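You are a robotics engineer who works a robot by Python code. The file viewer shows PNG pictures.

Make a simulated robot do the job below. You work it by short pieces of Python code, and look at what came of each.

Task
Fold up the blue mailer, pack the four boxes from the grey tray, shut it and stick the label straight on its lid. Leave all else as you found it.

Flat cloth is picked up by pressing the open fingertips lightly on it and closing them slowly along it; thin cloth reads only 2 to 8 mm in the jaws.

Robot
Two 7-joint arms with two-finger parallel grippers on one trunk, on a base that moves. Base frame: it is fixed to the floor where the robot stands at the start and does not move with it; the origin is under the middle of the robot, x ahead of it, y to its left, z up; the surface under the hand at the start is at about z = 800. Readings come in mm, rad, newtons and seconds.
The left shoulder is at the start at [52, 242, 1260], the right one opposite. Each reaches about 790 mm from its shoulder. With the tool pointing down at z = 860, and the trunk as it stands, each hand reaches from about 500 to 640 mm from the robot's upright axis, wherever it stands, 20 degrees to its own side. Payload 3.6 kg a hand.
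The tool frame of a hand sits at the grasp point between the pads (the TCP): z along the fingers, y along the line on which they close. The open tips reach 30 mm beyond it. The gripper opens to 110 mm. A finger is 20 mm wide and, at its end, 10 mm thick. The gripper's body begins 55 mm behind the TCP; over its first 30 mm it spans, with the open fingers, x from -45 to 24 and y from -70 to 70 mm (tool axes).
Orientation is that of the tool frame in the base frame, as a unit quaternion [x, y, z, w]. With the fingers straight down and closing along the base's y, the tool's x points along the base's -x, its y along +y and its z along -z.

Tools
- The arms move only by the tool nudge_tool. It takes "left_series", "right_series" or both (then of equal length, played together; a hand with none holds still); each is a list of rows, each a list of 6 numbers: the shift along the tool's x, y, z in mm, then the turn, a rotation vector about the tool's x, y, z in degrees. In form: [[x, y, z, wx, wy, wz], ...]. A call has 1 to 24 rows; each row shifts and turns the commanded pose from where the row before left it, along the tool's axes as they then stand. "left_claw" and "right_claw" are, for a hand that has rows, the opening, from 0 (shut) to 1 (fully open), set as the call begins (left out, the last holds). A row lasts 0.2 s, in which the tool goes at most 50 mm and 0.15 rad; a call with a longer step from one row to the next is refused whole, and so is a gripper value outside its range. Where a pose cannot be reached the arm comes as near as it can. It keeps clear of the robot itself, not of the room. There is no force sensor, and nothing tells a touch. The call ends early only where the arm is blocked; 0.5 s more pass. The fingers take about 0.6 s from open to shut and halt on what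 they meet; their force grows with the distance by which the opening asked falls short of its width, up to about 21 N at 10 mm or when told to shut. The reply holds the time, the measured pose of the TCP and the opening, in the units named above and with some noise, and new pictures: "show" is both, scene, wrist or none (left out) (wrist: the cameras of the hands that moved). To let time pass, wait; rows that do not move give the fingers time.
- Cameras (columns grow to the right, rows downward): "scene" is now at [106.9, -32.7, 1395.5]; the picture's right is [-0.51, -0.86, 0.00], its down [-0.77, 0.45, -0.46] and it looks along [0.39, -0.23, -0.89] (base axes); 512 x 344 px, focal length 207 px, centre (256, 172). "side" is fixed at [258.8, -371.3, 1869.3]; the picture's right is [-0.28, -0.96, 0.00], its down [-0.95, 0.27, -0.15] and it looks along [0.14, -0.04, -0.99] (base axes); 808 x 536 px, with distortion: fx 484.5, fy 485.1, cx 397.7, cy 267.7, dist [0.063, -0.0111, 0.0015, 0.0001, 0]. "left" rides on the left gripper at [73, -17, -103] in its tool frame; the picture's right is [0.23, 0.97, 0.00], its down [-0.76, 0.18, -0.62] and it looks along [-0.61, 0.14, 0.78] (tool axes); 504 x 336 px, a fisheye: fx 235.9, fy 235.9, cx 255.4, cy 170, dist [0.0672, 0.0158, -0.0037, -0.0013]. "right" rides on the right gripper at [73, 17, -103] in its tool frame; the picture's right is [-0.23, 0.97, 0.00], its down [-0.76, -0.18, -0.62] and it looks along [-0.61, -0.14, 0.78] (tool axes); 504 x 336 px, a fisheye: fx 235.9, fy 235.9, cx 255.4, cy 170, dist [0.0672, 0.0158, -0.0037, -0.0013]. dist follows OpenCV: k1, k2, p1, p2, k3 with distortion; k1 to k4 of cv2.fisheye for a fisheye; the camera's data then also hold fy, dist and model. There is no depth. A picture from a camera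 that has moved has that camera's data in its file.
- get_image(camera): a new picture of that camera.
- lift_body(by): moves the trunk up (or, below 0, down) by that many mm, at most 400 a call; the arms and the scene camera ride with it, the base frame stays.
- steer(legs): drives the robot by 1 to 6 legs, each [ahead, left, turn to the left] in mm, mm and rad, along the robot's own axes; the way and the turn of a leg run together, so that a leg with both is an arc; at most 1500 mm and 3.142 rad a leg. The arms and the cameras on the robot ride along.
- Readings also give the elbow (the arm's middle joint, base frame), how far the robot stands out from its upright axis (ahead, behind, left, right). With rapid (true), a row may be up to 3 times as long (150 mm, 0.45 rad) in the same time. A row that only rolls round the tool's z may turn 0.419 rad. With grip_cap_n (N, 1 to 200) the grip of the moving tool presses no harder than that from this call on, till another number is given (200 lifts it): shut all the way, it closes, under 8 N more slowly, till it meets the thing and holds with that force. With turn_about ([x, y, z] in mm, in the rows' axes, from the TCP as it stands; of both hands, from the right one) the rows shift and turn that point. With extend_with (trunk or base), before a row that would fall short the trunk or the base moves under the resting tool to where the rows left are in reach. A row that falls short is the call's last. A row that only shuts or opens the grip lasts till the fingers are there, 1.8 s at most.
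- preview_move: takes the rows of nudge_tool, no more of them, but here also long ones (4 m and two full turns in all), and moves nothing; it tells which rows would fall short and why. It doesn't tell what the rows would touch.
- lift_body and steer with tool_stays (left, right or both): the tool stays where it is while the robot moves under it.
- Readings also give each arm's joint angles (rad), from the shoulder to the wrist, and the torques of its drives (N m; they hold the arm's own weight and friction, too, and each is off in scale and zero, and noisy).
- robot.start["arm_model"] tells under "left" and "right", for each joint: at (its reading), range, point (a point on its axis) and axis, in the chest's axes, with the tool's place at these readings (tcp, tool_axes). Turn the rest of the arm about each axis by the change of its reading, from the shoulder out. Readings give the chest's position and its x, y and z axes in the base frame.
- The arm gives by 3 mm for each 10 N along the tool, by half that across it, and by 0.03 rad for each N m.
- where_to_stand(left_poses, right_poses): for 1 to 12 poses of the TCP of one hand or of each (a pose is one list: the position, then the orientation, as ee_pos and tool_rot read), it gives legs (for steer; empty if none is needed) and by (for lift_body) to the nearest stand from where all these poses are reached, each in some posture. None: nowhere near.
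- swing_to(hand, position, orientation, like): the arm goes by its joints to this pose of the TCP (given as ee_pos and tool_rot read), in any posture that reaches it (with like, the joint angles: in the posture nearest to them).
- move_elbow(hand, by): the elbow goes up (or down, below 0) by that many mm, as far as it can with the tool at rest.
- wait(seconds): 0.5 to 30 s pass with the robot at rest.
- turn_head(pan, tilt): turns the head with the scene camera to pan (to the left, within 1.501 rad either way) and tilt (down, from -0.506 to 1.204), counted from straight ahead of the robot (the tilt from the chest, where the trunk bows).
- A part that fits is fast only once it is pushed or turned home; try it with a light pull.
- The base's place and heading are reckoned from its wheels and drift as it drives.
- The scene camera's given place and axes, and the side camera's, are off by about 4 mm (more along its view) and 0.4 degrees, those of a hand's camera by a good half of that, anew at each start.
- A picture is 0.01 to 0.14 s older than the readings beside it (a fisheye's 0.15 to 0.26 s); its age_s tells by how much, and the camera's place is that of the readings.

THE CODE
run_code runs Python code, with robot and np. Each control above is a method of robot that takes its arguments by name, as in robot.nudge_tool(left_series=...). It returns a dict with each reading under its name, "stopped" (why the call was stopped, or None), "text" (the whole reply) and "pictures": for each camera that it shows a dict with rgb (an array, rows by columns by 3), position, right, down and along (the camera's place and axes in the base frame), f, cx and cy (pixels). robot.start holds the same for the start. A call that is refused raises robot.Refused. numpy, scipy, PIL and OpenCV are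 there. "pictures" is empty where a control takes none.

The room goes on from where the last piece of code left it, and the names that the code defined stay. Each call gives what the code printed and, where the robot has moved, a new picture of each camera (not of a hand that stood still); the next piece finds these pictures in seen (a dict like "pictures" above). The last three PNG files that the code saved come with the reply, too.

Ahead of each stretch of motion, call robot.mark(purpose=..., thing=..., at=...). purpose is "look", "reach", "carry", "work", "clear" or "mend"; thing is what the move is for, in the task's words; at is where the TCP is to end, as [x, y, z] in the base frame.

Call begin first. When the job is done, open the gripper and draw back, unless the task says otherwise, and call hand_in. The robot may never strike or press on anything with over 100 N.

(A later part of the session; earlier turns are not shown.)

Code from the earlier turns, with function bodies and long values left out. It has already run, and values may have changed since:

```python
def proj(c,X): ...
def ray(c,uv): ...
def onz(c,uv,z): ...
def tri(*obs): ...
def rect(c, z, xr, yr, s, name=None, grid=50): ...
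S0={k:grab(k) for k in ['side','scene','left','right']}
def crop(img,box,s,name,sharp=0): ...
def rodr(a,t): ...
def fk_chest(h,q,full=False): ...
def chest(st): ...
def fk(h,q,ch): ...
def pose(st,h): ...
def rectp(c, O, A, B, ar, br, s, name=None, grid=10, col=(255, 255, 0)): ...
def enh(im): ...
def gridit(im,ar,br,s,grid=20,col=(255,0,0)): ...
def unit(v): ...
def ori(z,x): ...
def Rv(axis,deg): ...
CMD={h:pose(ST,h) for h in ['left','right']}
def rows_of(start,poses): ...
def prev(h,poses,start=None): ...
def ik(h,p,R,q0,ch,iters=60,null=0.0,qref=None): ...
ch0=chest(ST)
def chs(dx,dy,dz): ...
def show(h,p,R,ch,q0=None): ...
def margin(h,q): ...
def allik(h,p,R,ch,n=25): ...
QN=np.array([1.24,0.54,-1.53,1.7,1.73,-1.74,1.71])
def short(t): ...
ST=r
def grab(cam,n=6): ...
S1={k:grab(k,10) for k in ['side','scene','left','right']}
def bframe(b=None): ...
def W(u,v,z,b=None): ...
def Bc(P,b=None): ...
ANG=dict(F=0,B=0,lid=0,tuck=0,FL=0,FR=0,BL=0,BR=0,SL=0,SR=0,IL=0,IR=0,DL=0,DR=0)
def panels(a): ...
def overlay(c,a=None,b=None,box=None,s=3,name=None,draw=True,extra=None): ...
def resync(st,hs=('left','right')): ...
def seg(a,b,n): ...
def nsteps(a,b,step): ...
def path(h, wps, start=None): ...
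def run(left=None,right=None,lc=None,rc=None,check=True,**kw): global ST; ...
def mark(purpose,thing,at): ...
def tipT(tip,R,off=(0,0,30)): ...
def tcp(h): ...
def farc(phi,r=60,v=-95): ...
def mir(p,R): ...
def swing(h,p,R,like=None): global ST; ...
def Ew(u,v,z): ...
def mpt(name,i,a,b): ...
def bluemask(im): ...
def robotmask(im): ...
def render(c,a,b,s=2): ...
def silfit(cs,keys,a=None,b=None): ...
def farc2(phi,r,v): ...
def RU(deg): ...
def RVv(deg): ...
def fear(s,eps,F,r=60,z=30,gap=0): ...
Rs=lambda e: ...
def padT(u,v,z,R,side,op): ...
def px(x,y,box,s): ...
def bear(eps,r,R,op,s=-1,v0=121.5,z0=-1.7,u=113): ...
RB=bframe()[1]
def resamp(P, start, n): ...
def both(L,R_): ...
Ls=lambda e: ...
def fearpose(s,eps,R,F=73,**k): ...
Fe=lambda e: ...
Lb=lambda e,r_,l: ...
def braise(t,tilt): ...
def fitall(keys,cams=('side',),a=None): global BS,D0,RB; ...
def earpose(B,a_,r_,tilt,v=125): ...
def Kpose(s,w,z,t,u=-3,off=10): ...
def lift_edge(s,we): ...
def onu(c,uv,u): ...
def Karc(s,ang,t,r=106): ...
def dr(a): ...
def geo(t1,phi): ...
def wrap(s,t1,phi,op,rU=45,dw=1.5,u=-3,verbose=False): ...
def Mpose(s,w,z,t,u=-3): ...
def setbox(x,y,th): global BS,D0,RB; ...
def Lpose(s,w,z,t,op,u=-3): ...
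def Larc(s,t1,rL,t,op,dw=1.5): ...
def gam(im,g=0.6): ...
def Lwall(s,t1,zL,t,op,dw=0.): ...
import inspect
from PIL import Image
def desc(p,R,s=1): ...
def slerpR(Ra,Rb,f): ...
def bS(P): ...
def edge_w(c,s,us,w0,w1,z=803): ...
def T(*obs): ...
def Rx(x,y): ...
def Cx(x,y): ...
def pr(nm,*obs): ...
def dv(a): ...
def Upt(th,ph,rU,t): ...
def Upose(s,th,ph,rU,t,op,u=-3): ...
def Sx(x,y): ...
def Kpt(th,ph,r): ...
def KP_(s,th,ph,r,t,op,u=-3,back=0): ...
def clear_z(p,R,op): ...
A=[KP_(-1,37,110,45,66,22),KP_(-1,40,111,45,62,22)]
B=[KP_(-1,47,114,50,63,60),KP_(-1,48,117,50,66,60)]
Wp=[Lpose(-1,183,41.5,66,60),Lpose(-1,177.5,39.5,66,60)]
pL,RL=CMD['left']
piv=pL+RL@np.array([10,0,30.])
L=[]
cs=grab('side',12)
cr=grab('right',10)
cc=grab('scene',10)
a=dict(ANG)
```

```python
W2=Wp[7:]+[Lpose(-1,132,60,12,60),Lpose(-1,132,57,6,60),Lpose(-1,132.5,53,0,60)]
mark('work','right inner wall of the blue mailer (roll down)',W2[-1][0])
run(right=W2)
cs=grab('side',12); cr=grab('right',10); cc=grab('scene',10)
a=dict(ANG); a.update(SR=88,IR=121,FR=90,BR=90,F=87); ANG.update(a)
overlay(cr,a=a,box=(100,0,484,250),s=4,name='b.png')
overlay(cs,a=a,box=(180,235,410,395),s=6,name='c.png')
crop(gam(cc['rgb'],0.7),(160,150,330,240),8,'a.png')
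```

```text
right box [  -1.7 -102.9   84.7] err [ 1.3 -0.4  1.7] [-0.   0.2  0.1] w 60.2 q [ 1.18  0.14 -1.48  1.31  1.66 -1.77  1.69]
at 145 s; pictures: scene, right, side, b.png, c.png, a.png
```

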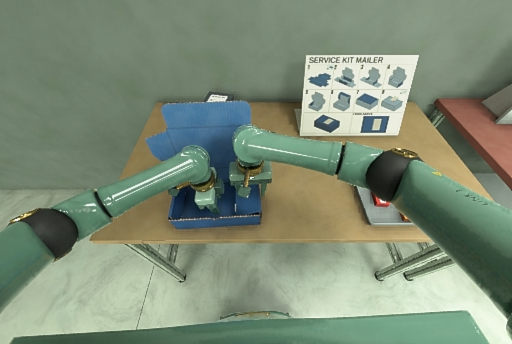

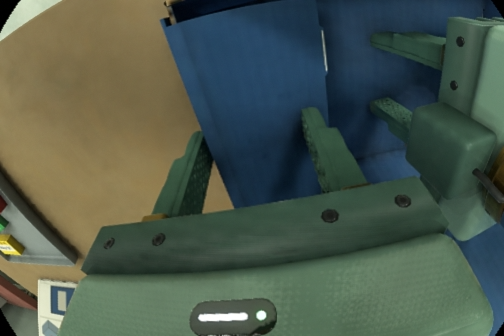

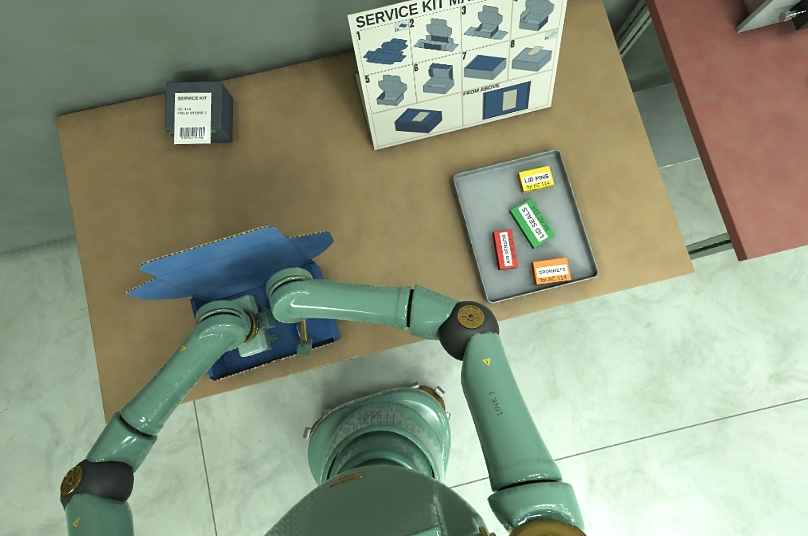

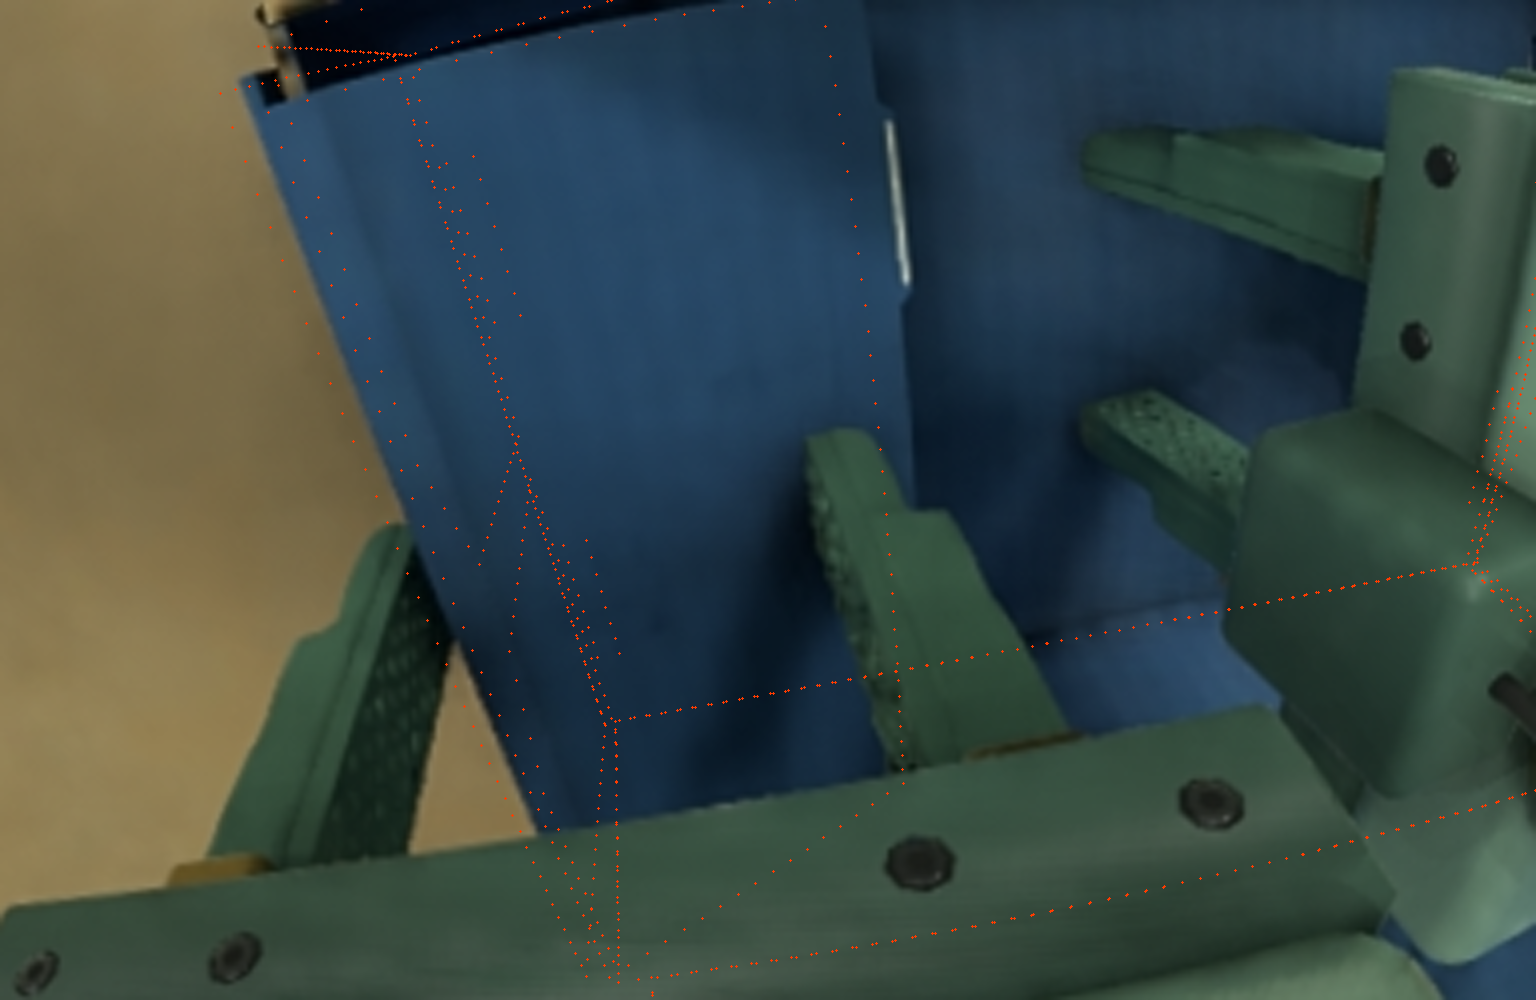

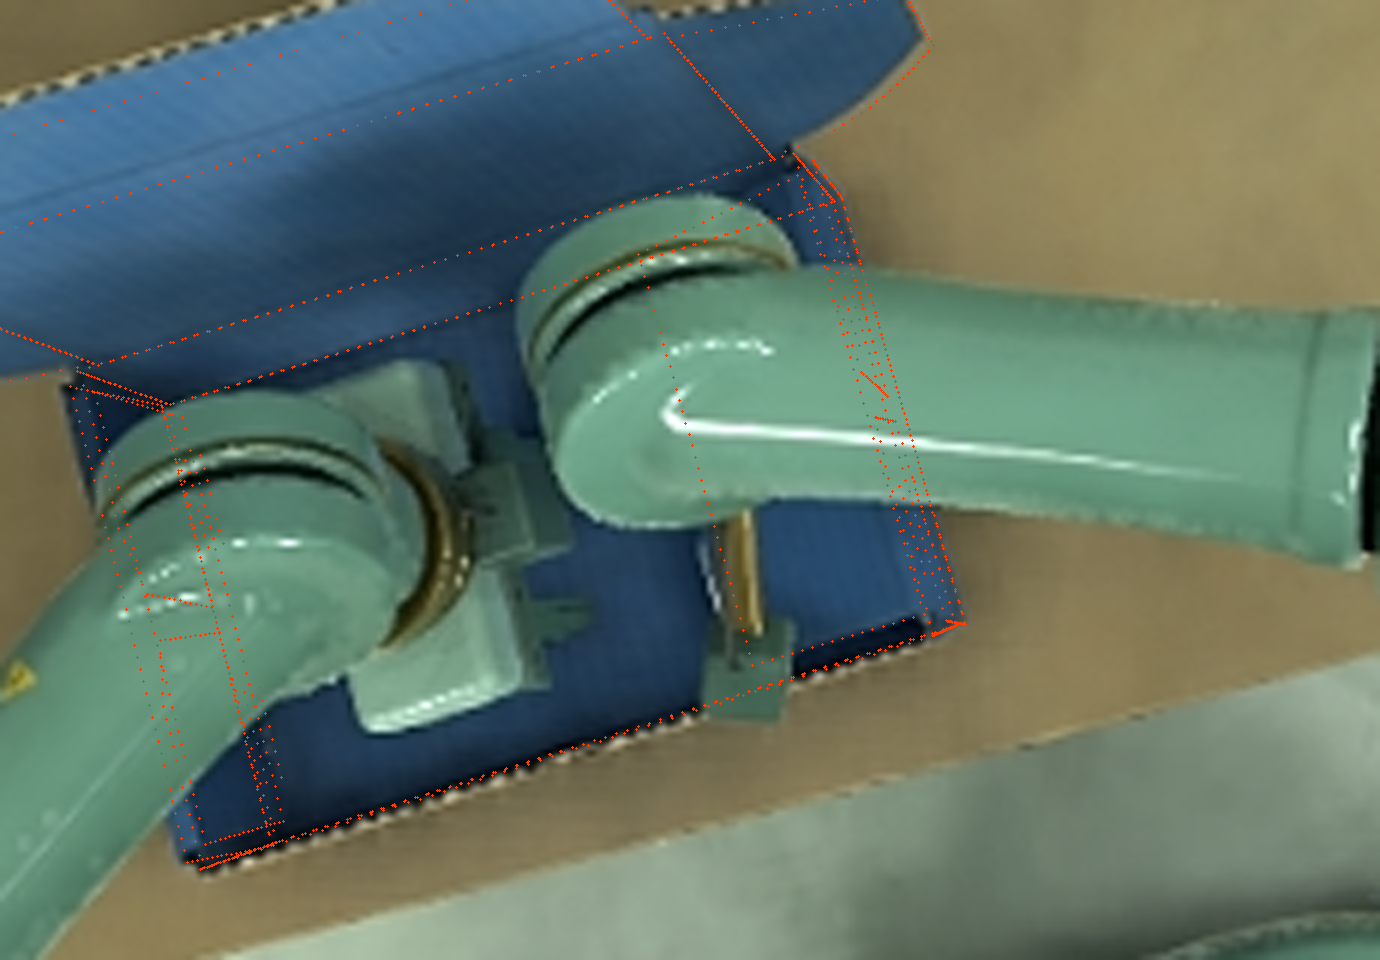

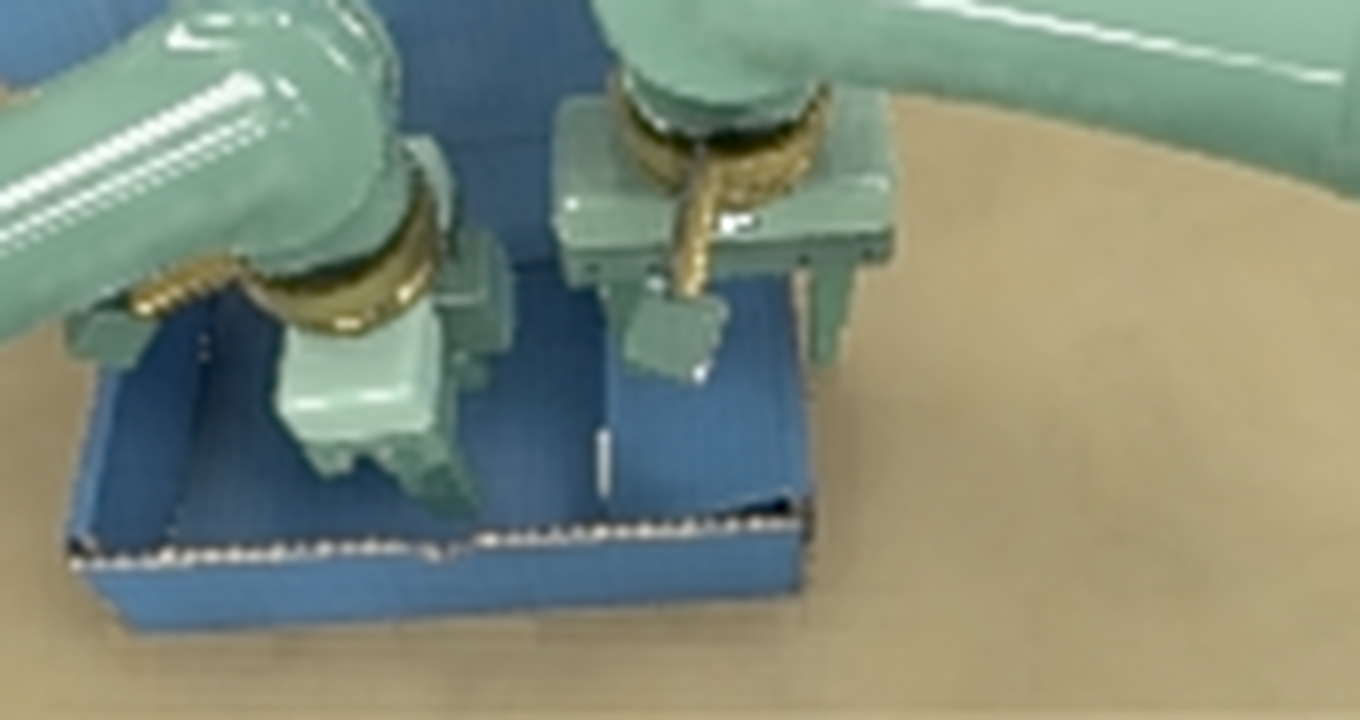

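```python
run(right=path('right',[(*Mpose(-1,107,44,0),10),(*Mpose(-1,107.5,31,0),7)]),rc=52/110)
run(right=path('right',[(*Mpose(-1,111.5,24,0),9),(*Mpose(-1,111.5,7,0),6)]),rc=44/110)
cs=grab('side',12); cr=grab('right',10); cc=grab('scene',10)
a=dict(ANG); a.update(SR=88,IR=157); ANG.update(a)
overlay(cr,a=a,box=(100,0,484,250),s=4,name='b.png',draw=False)
crop(gam(cc['rgb'],0.7),(160,150,330,240),8,'a.png')
```

```text
right box [  -3.5 -107.3   60.3] err [-0.5  0.2 -0.7] [0.1 0.1 0.1] w 52.8 q [ 1.14  0.15 -1.48  1.27  1.6  -1.72  1.64]
right box [  -2.8 -110.4   36.2] err [ 0.2  1.1 -0.8] [0.2 0.  0.1] w 43.9 q [ 1.1   0.13 -1.49  1.21  1.54 -1.66  1.58]
at 147 s; pictures: scene, right, side, b.png, a.png
```

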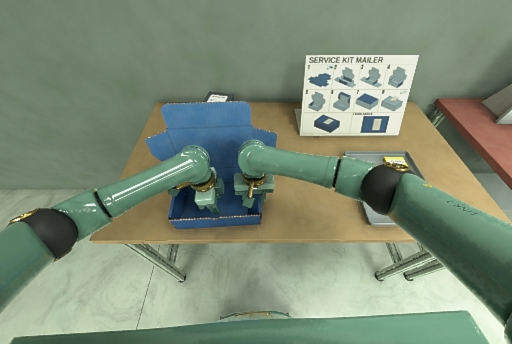

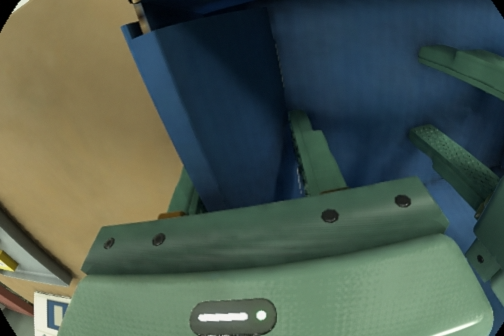

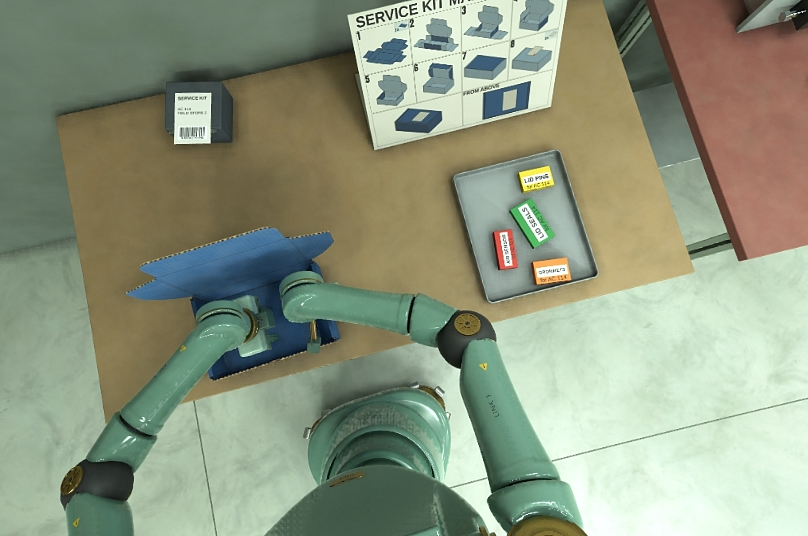

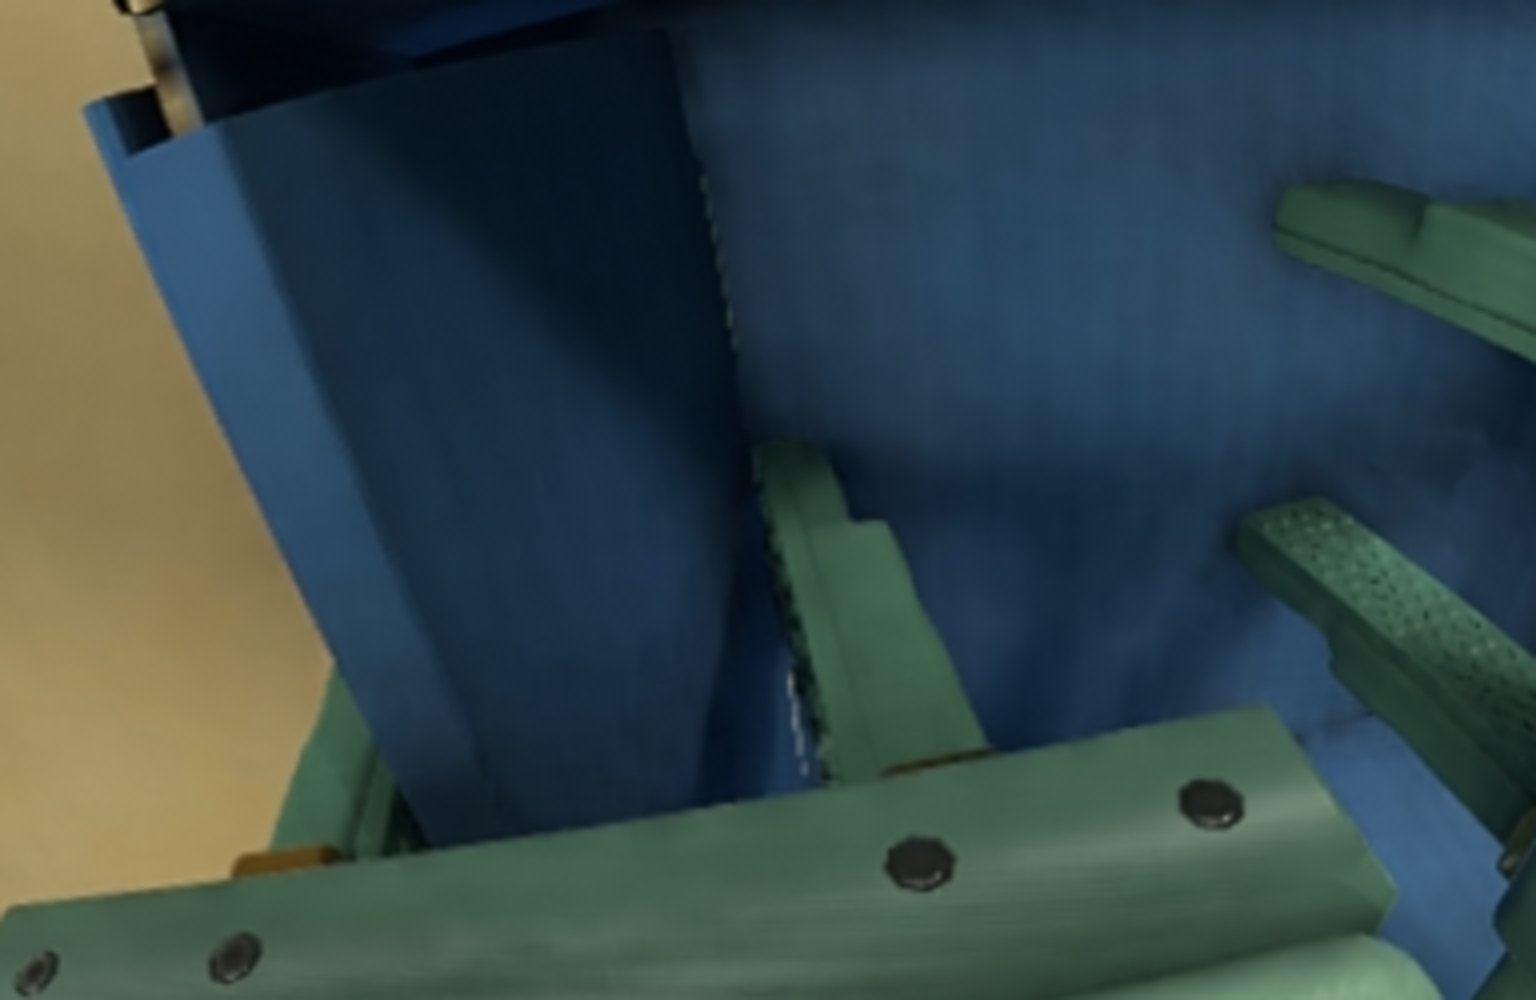

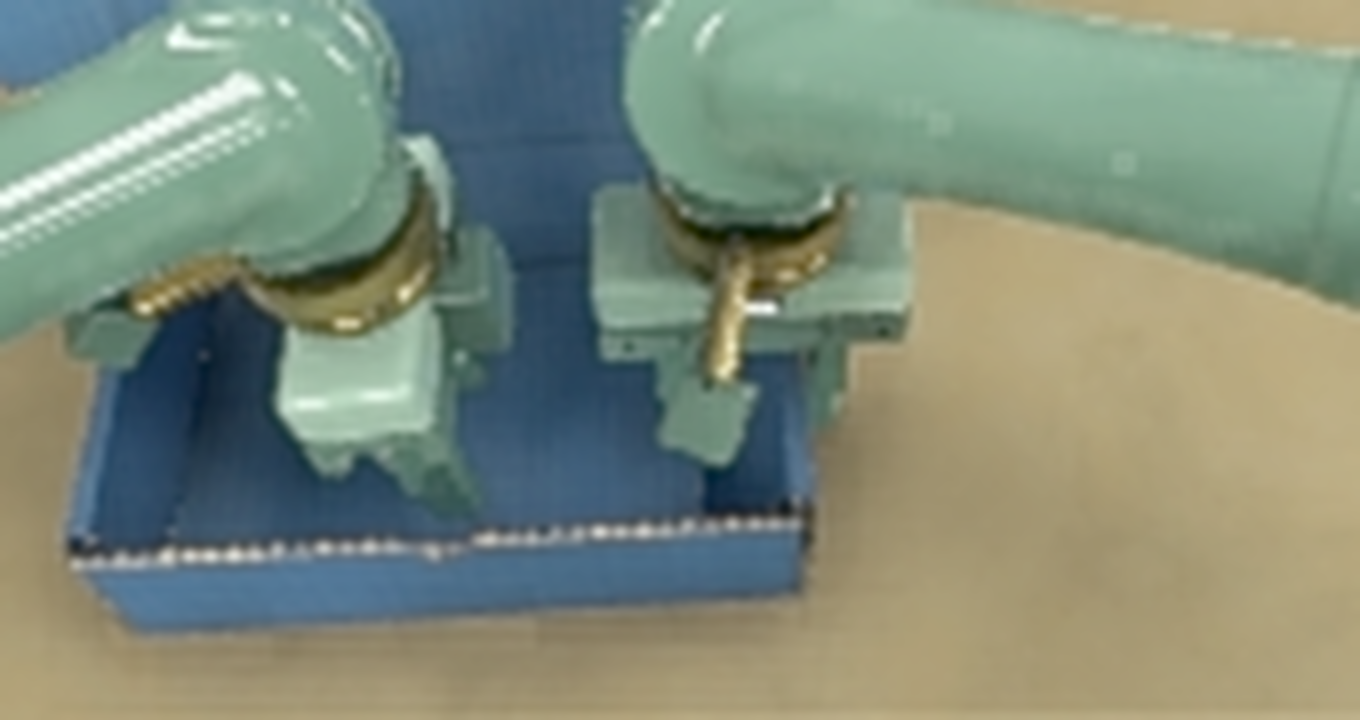

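```python
mark('work','right inner wall of the blue mailer (press out to the slots)',Mpose(-1,127,5.5,0)[0])
run(right=path('right',[(*Mpose(-1,118.5,5.5,0),4)]),rc=33/110)
run(right=path('right',[(*Mpose(-1,127.5,5.5,0),2.3)]),rc=0.0)
print('left',Bc(ST['left_ee_pos']))
cs=grab('side',12); cr=grab('right',14)
crop(gam(cr['rgb'],0.5),(100,0,330,200),6,'b.png')
overlay(cs,box=(180,235,410,395),s=6,name='c.png')
```

```text
right box [  -3.  -118.4   33. ] err [ 0.   0.1 -2.5] [0.2 0.1 0.1] w 34.2 q [ 1.09  0.16 -1.49  1.24  1.54 -1.65  1.58]
right box [  -4.1 -125.5   35.4] err [-1.2  2.  -0.1] [ 0.  -0.1 -0.2] w 8.9 q [ 1.09  0.18 -1.49  1.25  1.54 -1.66  1.59]
left [-6.14899812 11.28923002 33.2       ]
at 149 s; pictures: scene, right, side, b.png, c.png
```

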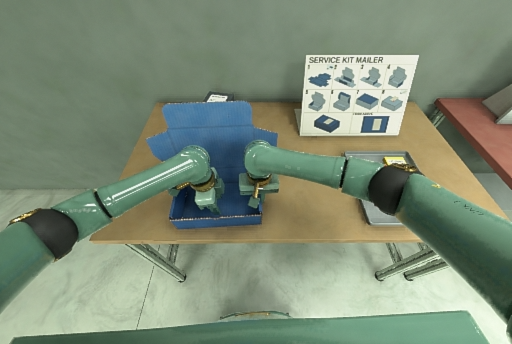

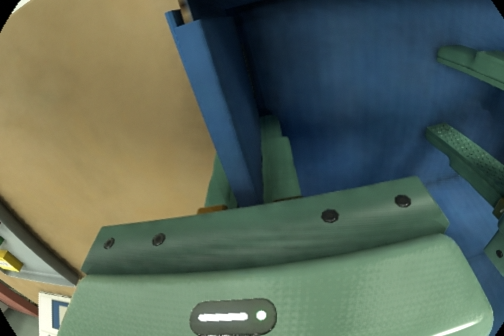

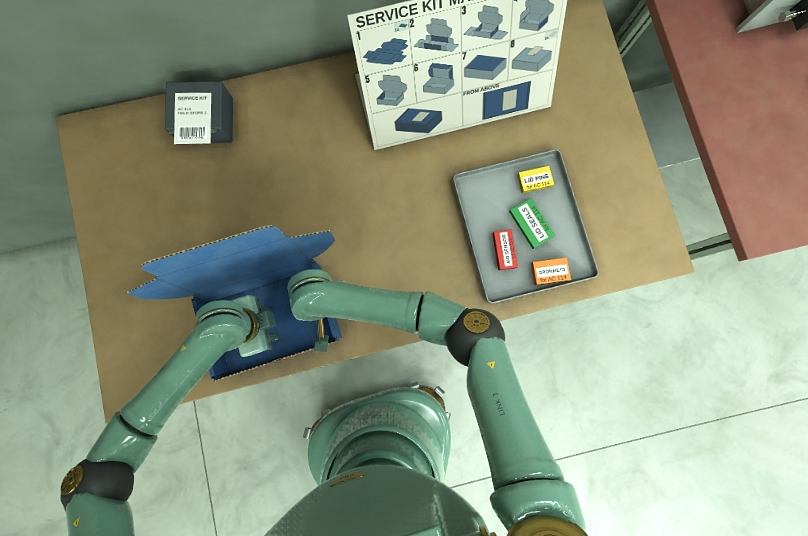

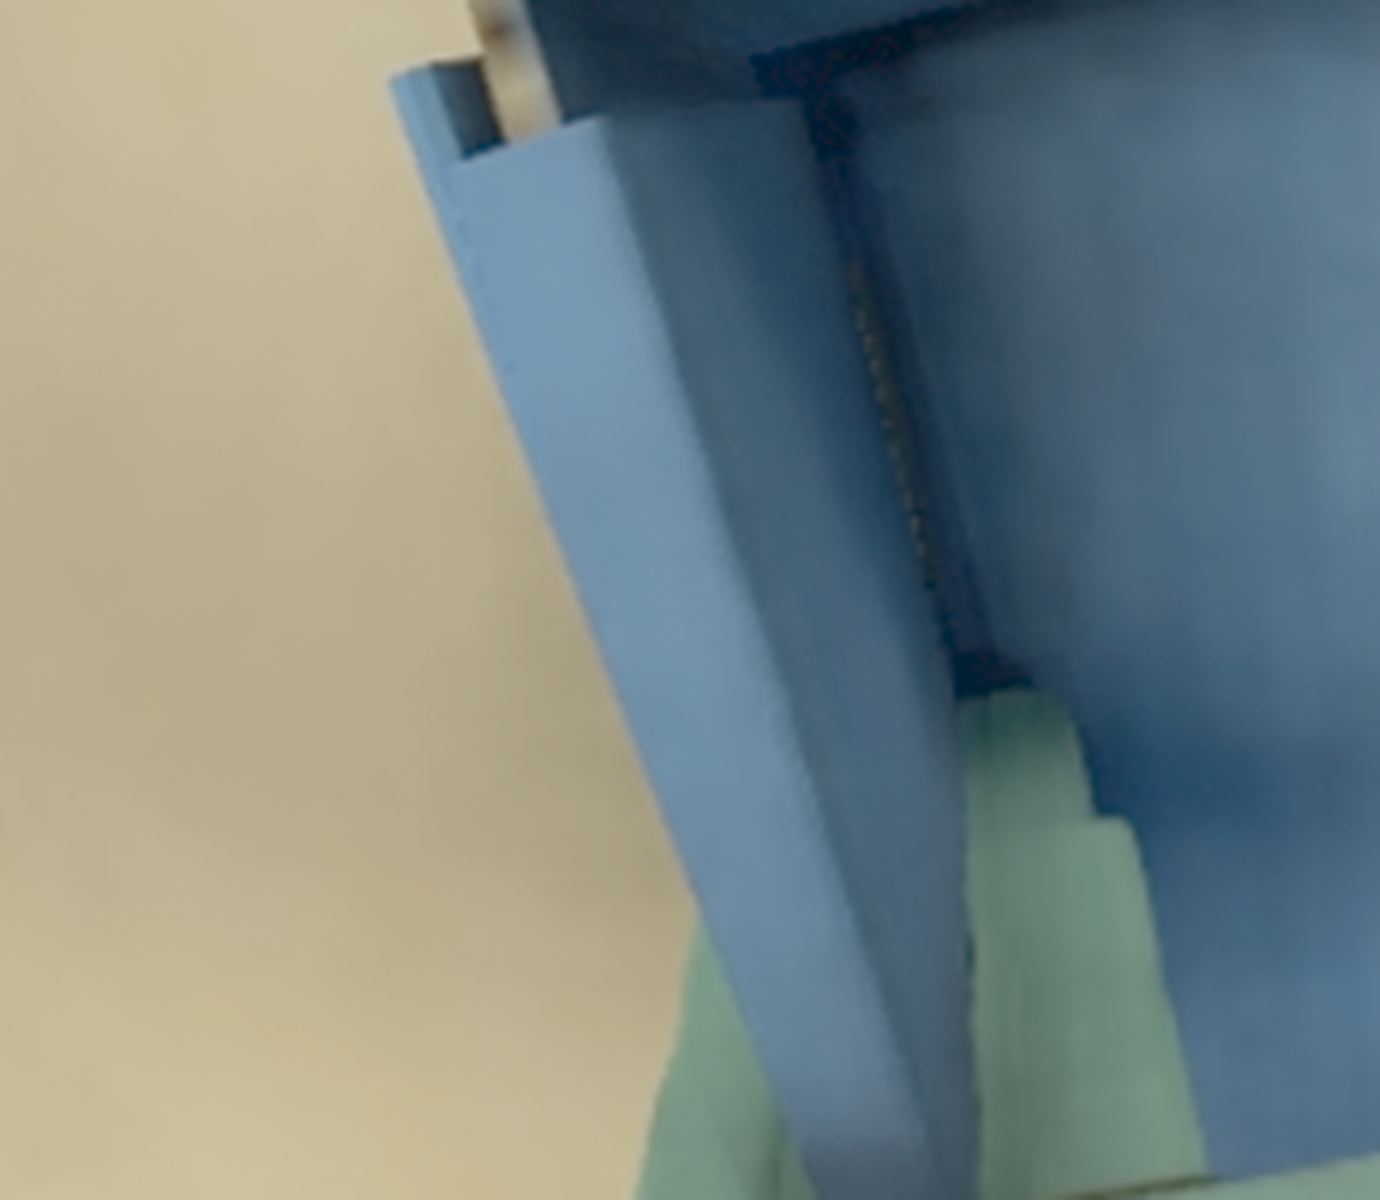

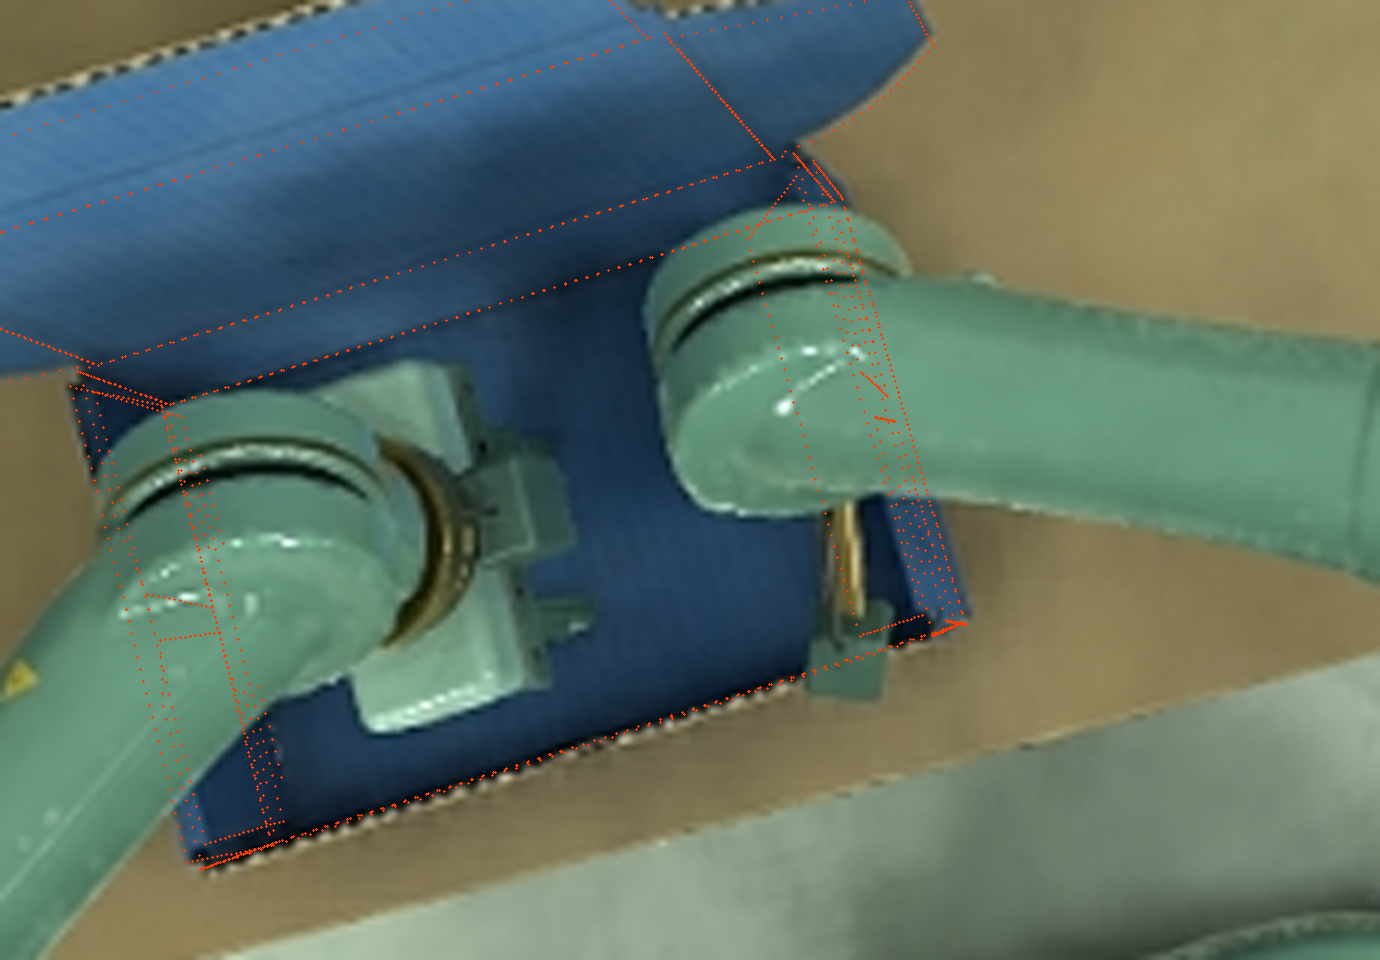

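```python
pe,_=Mpose(-1,126.5,-2.5,0)
mark('work','right inner wall of the blue mailer (press tabs home)',pe)
run(right=path('right',[(*Mpose(-1,126.5,-2.5,0),3.0)]))
cr=grab('right',14)
crop(gam(cr['rgb'],0.45),(150,0,300,140),8,'b.png')
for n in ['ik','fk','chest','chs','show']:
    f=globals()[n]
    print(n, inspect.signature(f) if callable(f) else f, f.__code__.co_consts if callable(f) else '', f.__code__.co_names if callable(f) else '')
print(QN)
print([ (j['range']) for j in robot.start['arm_model']['right']['joints']] if 'joints' in robot.start['arm_model']['right'] else robot.start['arm_model']['right'])
```

```text
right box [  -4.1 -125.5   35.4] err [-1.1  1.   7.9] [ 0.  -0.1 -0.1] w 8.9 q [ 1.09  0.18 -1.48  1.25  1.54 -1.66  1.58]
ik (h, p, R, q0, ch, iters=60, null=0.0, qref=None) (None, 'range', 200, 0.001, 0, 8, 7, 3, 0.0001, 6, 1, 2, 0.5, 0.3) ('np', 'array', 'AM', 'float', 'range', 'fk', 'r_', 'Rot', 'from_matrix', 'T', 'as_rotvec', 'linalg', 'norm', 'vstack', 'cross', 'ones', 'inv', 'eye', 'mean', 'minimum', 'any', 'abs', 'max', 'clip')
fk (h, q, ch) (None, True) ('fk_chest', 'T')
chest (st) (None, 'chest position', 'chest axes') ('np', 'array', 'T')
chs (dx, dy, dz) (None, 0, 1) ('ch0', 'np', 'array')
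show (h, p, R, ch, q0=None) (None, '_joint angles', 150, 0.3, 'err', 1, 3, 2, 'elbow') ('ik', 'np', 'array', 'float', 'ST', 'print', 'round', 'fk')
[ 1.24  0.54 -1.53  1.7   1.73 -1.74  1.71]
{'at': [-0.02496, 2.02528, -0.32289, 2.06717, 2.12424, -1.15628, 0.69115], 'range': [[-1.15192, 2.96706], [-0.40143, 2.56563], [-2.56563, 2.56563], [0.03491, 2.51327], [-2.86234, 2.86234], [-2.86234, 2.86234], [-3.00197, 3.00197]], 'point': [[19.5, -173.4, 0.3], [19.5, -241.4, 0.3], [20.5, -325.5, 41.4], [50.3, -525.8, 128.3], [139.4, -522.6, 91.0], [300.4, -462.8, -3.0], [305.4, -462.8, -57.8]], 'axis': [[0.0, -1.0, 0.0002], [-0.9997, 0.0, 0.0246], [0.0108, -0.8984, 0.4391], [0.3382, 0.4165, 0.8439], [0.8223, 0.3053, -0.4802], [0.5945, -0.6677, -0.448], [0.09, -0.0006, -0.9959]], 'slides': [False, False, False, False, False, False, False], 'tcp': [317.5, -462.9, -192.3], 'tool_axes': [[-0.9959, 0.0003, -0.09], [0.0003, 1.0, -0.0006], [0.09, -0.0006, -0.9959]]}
at 150 s; pictures: scene, side, b.png
```

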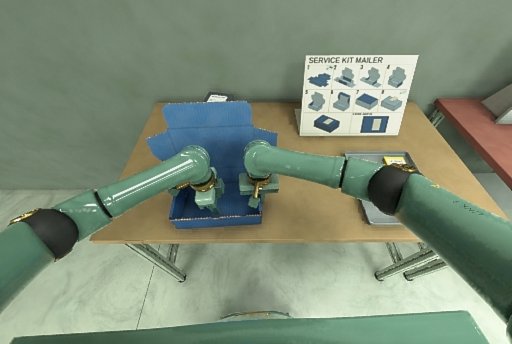

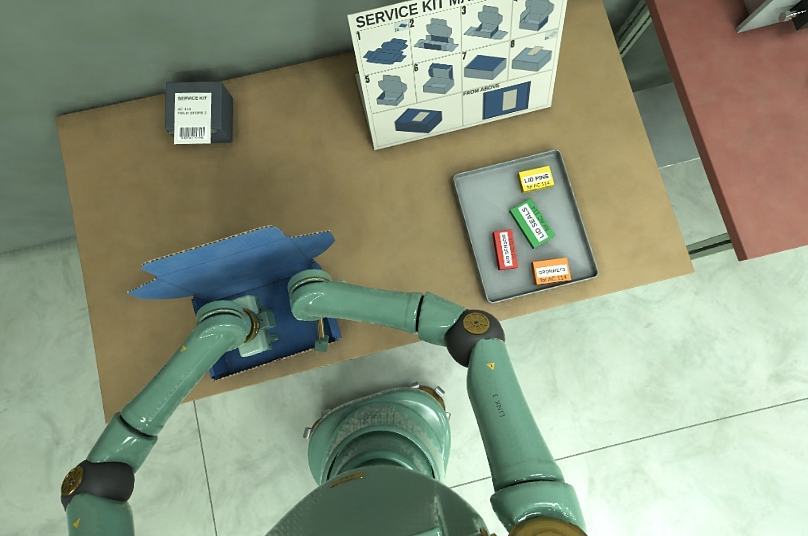

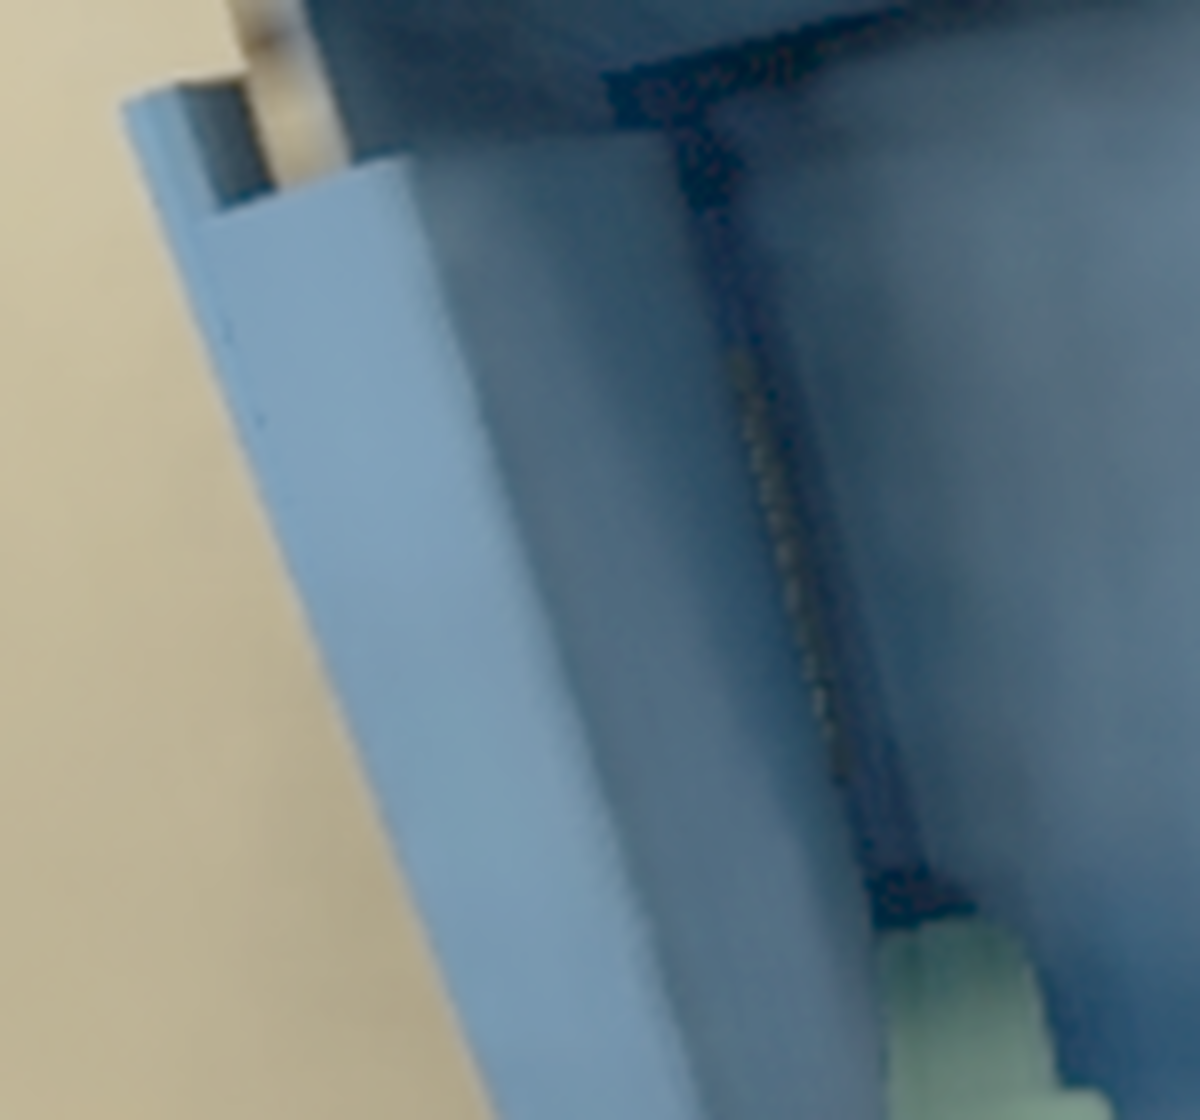

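```python
print(ch0, chest(ST))
def lidframe(lam,B=88):
    Hh=np.array([81.3+77.3*np.cos(np.radians(B)),0,77.3*np.sin(np.radians(B))])
    l=np.array([-np.cos(np.radians(lam)),0,np.sin(np.radians(lam))]); f=np.array([-np.sin(np.radians(lam)),0,-np.cos(np.radians(lam))])
    return Hh,l,f
def flap_b(s,lam,beta,B=88,stip=115,d=46):
    Hh,l,f=lidframe(lam,B); g=s*np.array([0,1,0])*np.cos(np.radians(beta))+f*np.sin(np.radians(beta))
    p=Hh+s*np.array([0,118,0])+(stip+30)*l+d*g
    z=-l; x=g; y=np.cross(z,x)
    return p,np.column_stack([x,y,z])
def try_seq(h,poses,ch,q0):
    q=np.array(q0,float); out=[]
    for p,R in poses:
        r=ik(h,p,R,q,ch,150,0.3); q=r[0] if isinstance(r,tuple) else r
        out.append(r)
    return out
r=ik('right',*CMD['right'],np.array(ST['right_joint angles']),chest(ST),50); print(r)
c_=chest(ST)
for D in (466,490,520):
  for dz in (0,-80,60):
    ch=(c_[0]+np.array([0,0,dz]),c_[1])
    O=np.array([-87+D,-222,801.])
    poses=[(O+p,R) for p,R in [flap_b(-1,94,0,86,stip=150),flap_b(-1,94,0,86),flap_b(-1,92,45),flap_b(-1,90,92),flap_b(-1,70,92),flap_b(-1,50,92),flap_b(-1,35,92)]]
    out=try_seq('right',poses,ch,[1.08,0.53,-1.31,1.65,1.68,-1.88,0.05])
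    print(D,dz)
    for r in [out[0],out[1],out[3],out[5],out[6]]: print('   ',np.round(r[0],2),np.round(r[1],1),np.round(r[2],3))
```

```text
(array([ 3.2400e+01, -1.0000e-01,  1.2619e+03]), array([[ 9.96e-01,  0.00e+00,  8.91e-02],
       [ 0.00e+00,  1.00e+00, -2.00e-04],
       [-8.91e-02,  2.00e-04,  9.96e-01]])) (array([ -55.7, -221.1, 1261.7]), array([[ 9.962e-01, -2.600e-03,  8.670e-02],
       [ 2.600e-03,  1.000e+00,  3.000e-04],
       [-8.670e-02, -1.000e-04,  9.962e-01]]))
(array([ 1.07837215,  0.16965019, -1.48514139,  1.22408549,  1.52422664,
       -1.63409305,  1.5566535 ]), np.float64(0.10607247380722395), np.float64(0.0003061289268834991))
466 0
    [ 1.44  0.39 -1.21  1.17  2.13 -2.25 -0.03] 0.0 0.0
    [ 1.35  0.38 -1.15  1.17  2.02 -2.22 -0.07] 0.0 0.0
    [ 1.45  0.46 -1.42  1.54  2.04 -1.98  1.75] 0.0 0.0
    [ 0.5   0.47 -0.92  2.23  0.74 -2.08  1.75] 0.2 0.0
    [ 0.18  0.44 -0.88  2.2   0.03 -1.6   1.51] 0.1 0.0
466 -80
    [ 1.64  0.39 -1.3   1.14  2.38 -2.36  0.06] 0.0 0.0
    [ 1.55  0.4  -1.26  1.18  2.28 -2.31  0.04] 0.0 0.0
    [ 1.69  0.47 -1.51  1.55  2.27 -2.02  1.79] 0.0 0.0
    [ 1.09  0.62 -1.29  2.34  1.28 -2.25  2.28] 0.2 0.0
    [ 0.29  0.4  -0.85  2.39  0.31 -1.96  1.54] 0.2 0.0
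466 60
    [ 1.29  0.36 -1.13  1.13  1.93 -2.17 -0.13] 0.0 0.0
    [ 1.2   0.33 -1.05  1.11  1.81 -2.14 -0.18] 0.0 0.0
    [ 1.26  0.43 -1.32  1.49  1.85 -1.97  1.68] 0.0 0.0
    [ 0.37  0.46 -0.92  2.1   0.49 -1.8   1.6 ] 0.2 0.0
    [ 0.1   0.42 -0.87  2.01 -0.15 -1.36  1.5 ] 0.1 0.0
490 0
    [ 1.43  0.29 -1.11  0.98  2.04 -2.3  -0.12] 0.0 0.0
    [ 1.33  0.27 -1.03  0.99  1.91 -2.27 -0.16] 0.0 0.0
    [ 1.43  0.41 -1.36  1.41  2.02 -2.02  1.68] 0.0 0.0
    [ 0.57  0.47 -0.93  2.15  0.76 -2.02  1.72] 0.2 0.0
    [ 0.24  0.43 -0.87  2.13  0.08 -1.58  1.49] 0.1 0.0
490 -80
    [ 1.62  0.29 -1.21  0.95  2.3  -2.42 -0.02] 0.0 0.0
    [ 1.53  0.31 -1.16  1.    2.2  -2.38 -0.04] 0.0 0.0
    [ 1.66  0.42 -1.46  1.42  2.25 -2.07  1.73] 0.0 0.0
    [ 1.06  0.6  -1.23  2.26  1.23 -2.19  2.15] 0.2 0.0
    [ 0.37  0.41 -0.84  2.32  0.36 -1.93  1.54] 0.2 0.0
490 60
    [ 1.29  0.25 -1.02  0.94  1.83 -2.2  -0.24] 0.0 0.0
    [ 1.19  0.21 -0.9   0.91  1.66 -2.17 -0.3 ] 0.0 0.0
    [ 1.23  0.37 -1.24  1.36  1.82 -2.01  1.61] 0.0 0.0
    [ 0.44  0.45 -0.92  2.02  0.52 -1.76  1.58] 0.2 0.0
    [ 0.16  0.4  -0.86  1.96 -0.11 -1.34  1.48] 0.1 0.0
520 0
    [ 1.43  0.12 -0.89  0.66  1.79 -2.31 -0.31] 0.1 0.0
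    [ 1.33  0.08 -0.69  0.67  1.56 -2.31 -0.37] 0.0 0.0
    [ 1.37  0.32 -1.23  1.23  1.95 -2.11  1.6 ] 0.0 0.0
    [ 0.65  0.47 -0.95  2.05  0.78 -1.93  1.68] 0.2 0.0
    [ 0.31  0.42 -0.86  2.05  0.12 -1.54  1.47] 0.1 0.0
520 -80
    [ 1.6   0.11 -0.96  0.61  2.03 -2.48 -0.19] 0.1 0.0
    [ 1.49  0.12 -0.83  0.69  1.89 -2.49 -0.18] 0.0 0.0
    [ 1.61  0.35 -1.37  1.24  2.21 -2.14  1.66] 0.0 0.0
    [ 1.04  0.57 -1.16  2.16  1.18 -2.11  2.01] 0.2 0.0
    [ 0.45  0.41 -0.84  2.23  0.4  -1.87  1.53] 0.2 0.0
520 60
    [ 1.34  0.08 -0.83  0.6   1.57 -2.15 -0.47] 0.2 0.0
    [ 1.25  0.01 -0.57  0.55  1.27 -2.1  -0.58] 0.1 0.0
    [ 1.14  0.24 -0.98  1.17  1.68 -2.16  1.52] 0.1 0.0
    [ 0.51  0.43 -0.92  1.93  0.55 -1.71  1.54] 0.2 0.0
    [ 0.23  0.38 -0.84  1.88 -0.07 -1.3   1.45] 0.1 0.0
at 150 s; pictures: none, as the robot has not moved
```

```python
print(type(S0), S0.keys() if isinstance(S0,dict) else '', S1.keys() if isinstance(S1,dict) else '')
for nm,S in (('S0',S0),('S1',S1)):
    for k,c in S.items():
        if isinstance(c,dict) and 'rgb' in c: print(nm,k,np.round(c['position'],1),np.round(c['along'],2), np.round(np.ravel(proj(c,np.array([780,-60,900.]))),0))
cs=grab('side',20)
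crop(cs['rgb'],(155,70,245,155),10,'a.png')
```

```text
<class 'dict'> dict_keys(['side', 'scene', 'left', 'right']) dict_keys(['side', 'scene', 'left', 'right'])
S0 side [ 258.8 -371.3 1869.3] [ 0.14 -0.04 -0.99] [184. 141.]
S0 scene [ 106.9  -32.7 1395.5] [ 0.39 -0.23 -0.89] [164.  84.]
S0 left [ 332.1  -88.2 1064. ] [ 0.61  0.14 -0.78] [216. 300.]
S0 right [ 259.4 -447.  1143.6] [ 0.61 -0.14 -0.78] [457. 242.]
S1 side [ 258.8 -371.3 1869.3] [ 0.14 -0.04 -0.99] [184. 141.]
S1 scene [  40.7 -225.7 1407.8] [ 0.61 -0.03 -0.8 ] [207. 105.]
S1 left [ 247.6 -309.2 1064.7] [ 0.61  0.14 -0.78] [307. 319.]
S1 right [ 174.3 -666.4 1144. ] [ 0.61 -0.14 -0.78] [503. 239.]
at 150 s; pictures: a.png
```

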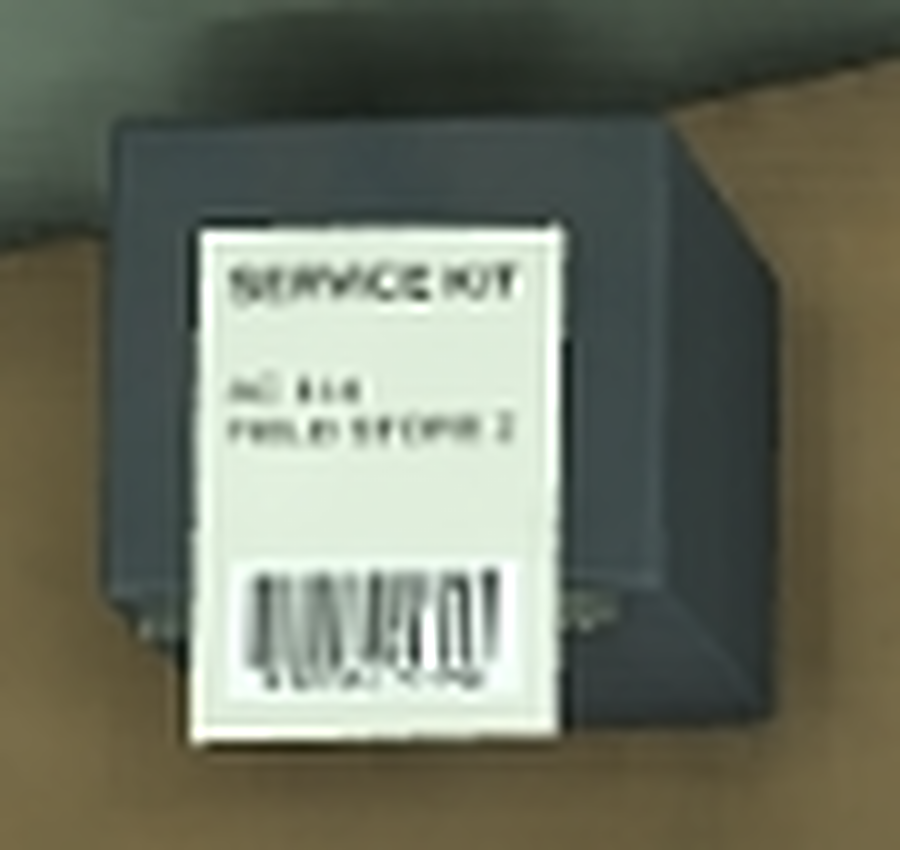

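```python
crop(gam(S0['scene']['rgb'],0.7),(130,45,200,115),13,'a.png')
crop(gam(S1['scene']['rgb'],0.7),(190,80,250,130),15,'b.png')
Image.fromarray(np.clip(gam(S0['left']['rgb'],0.7),0,255).astype(np.uint8)).resize((1260,840),Image.LANCZOS).save('c.png')
```

```text
at 150 s; pictures: a.png, b.png, c.png
```

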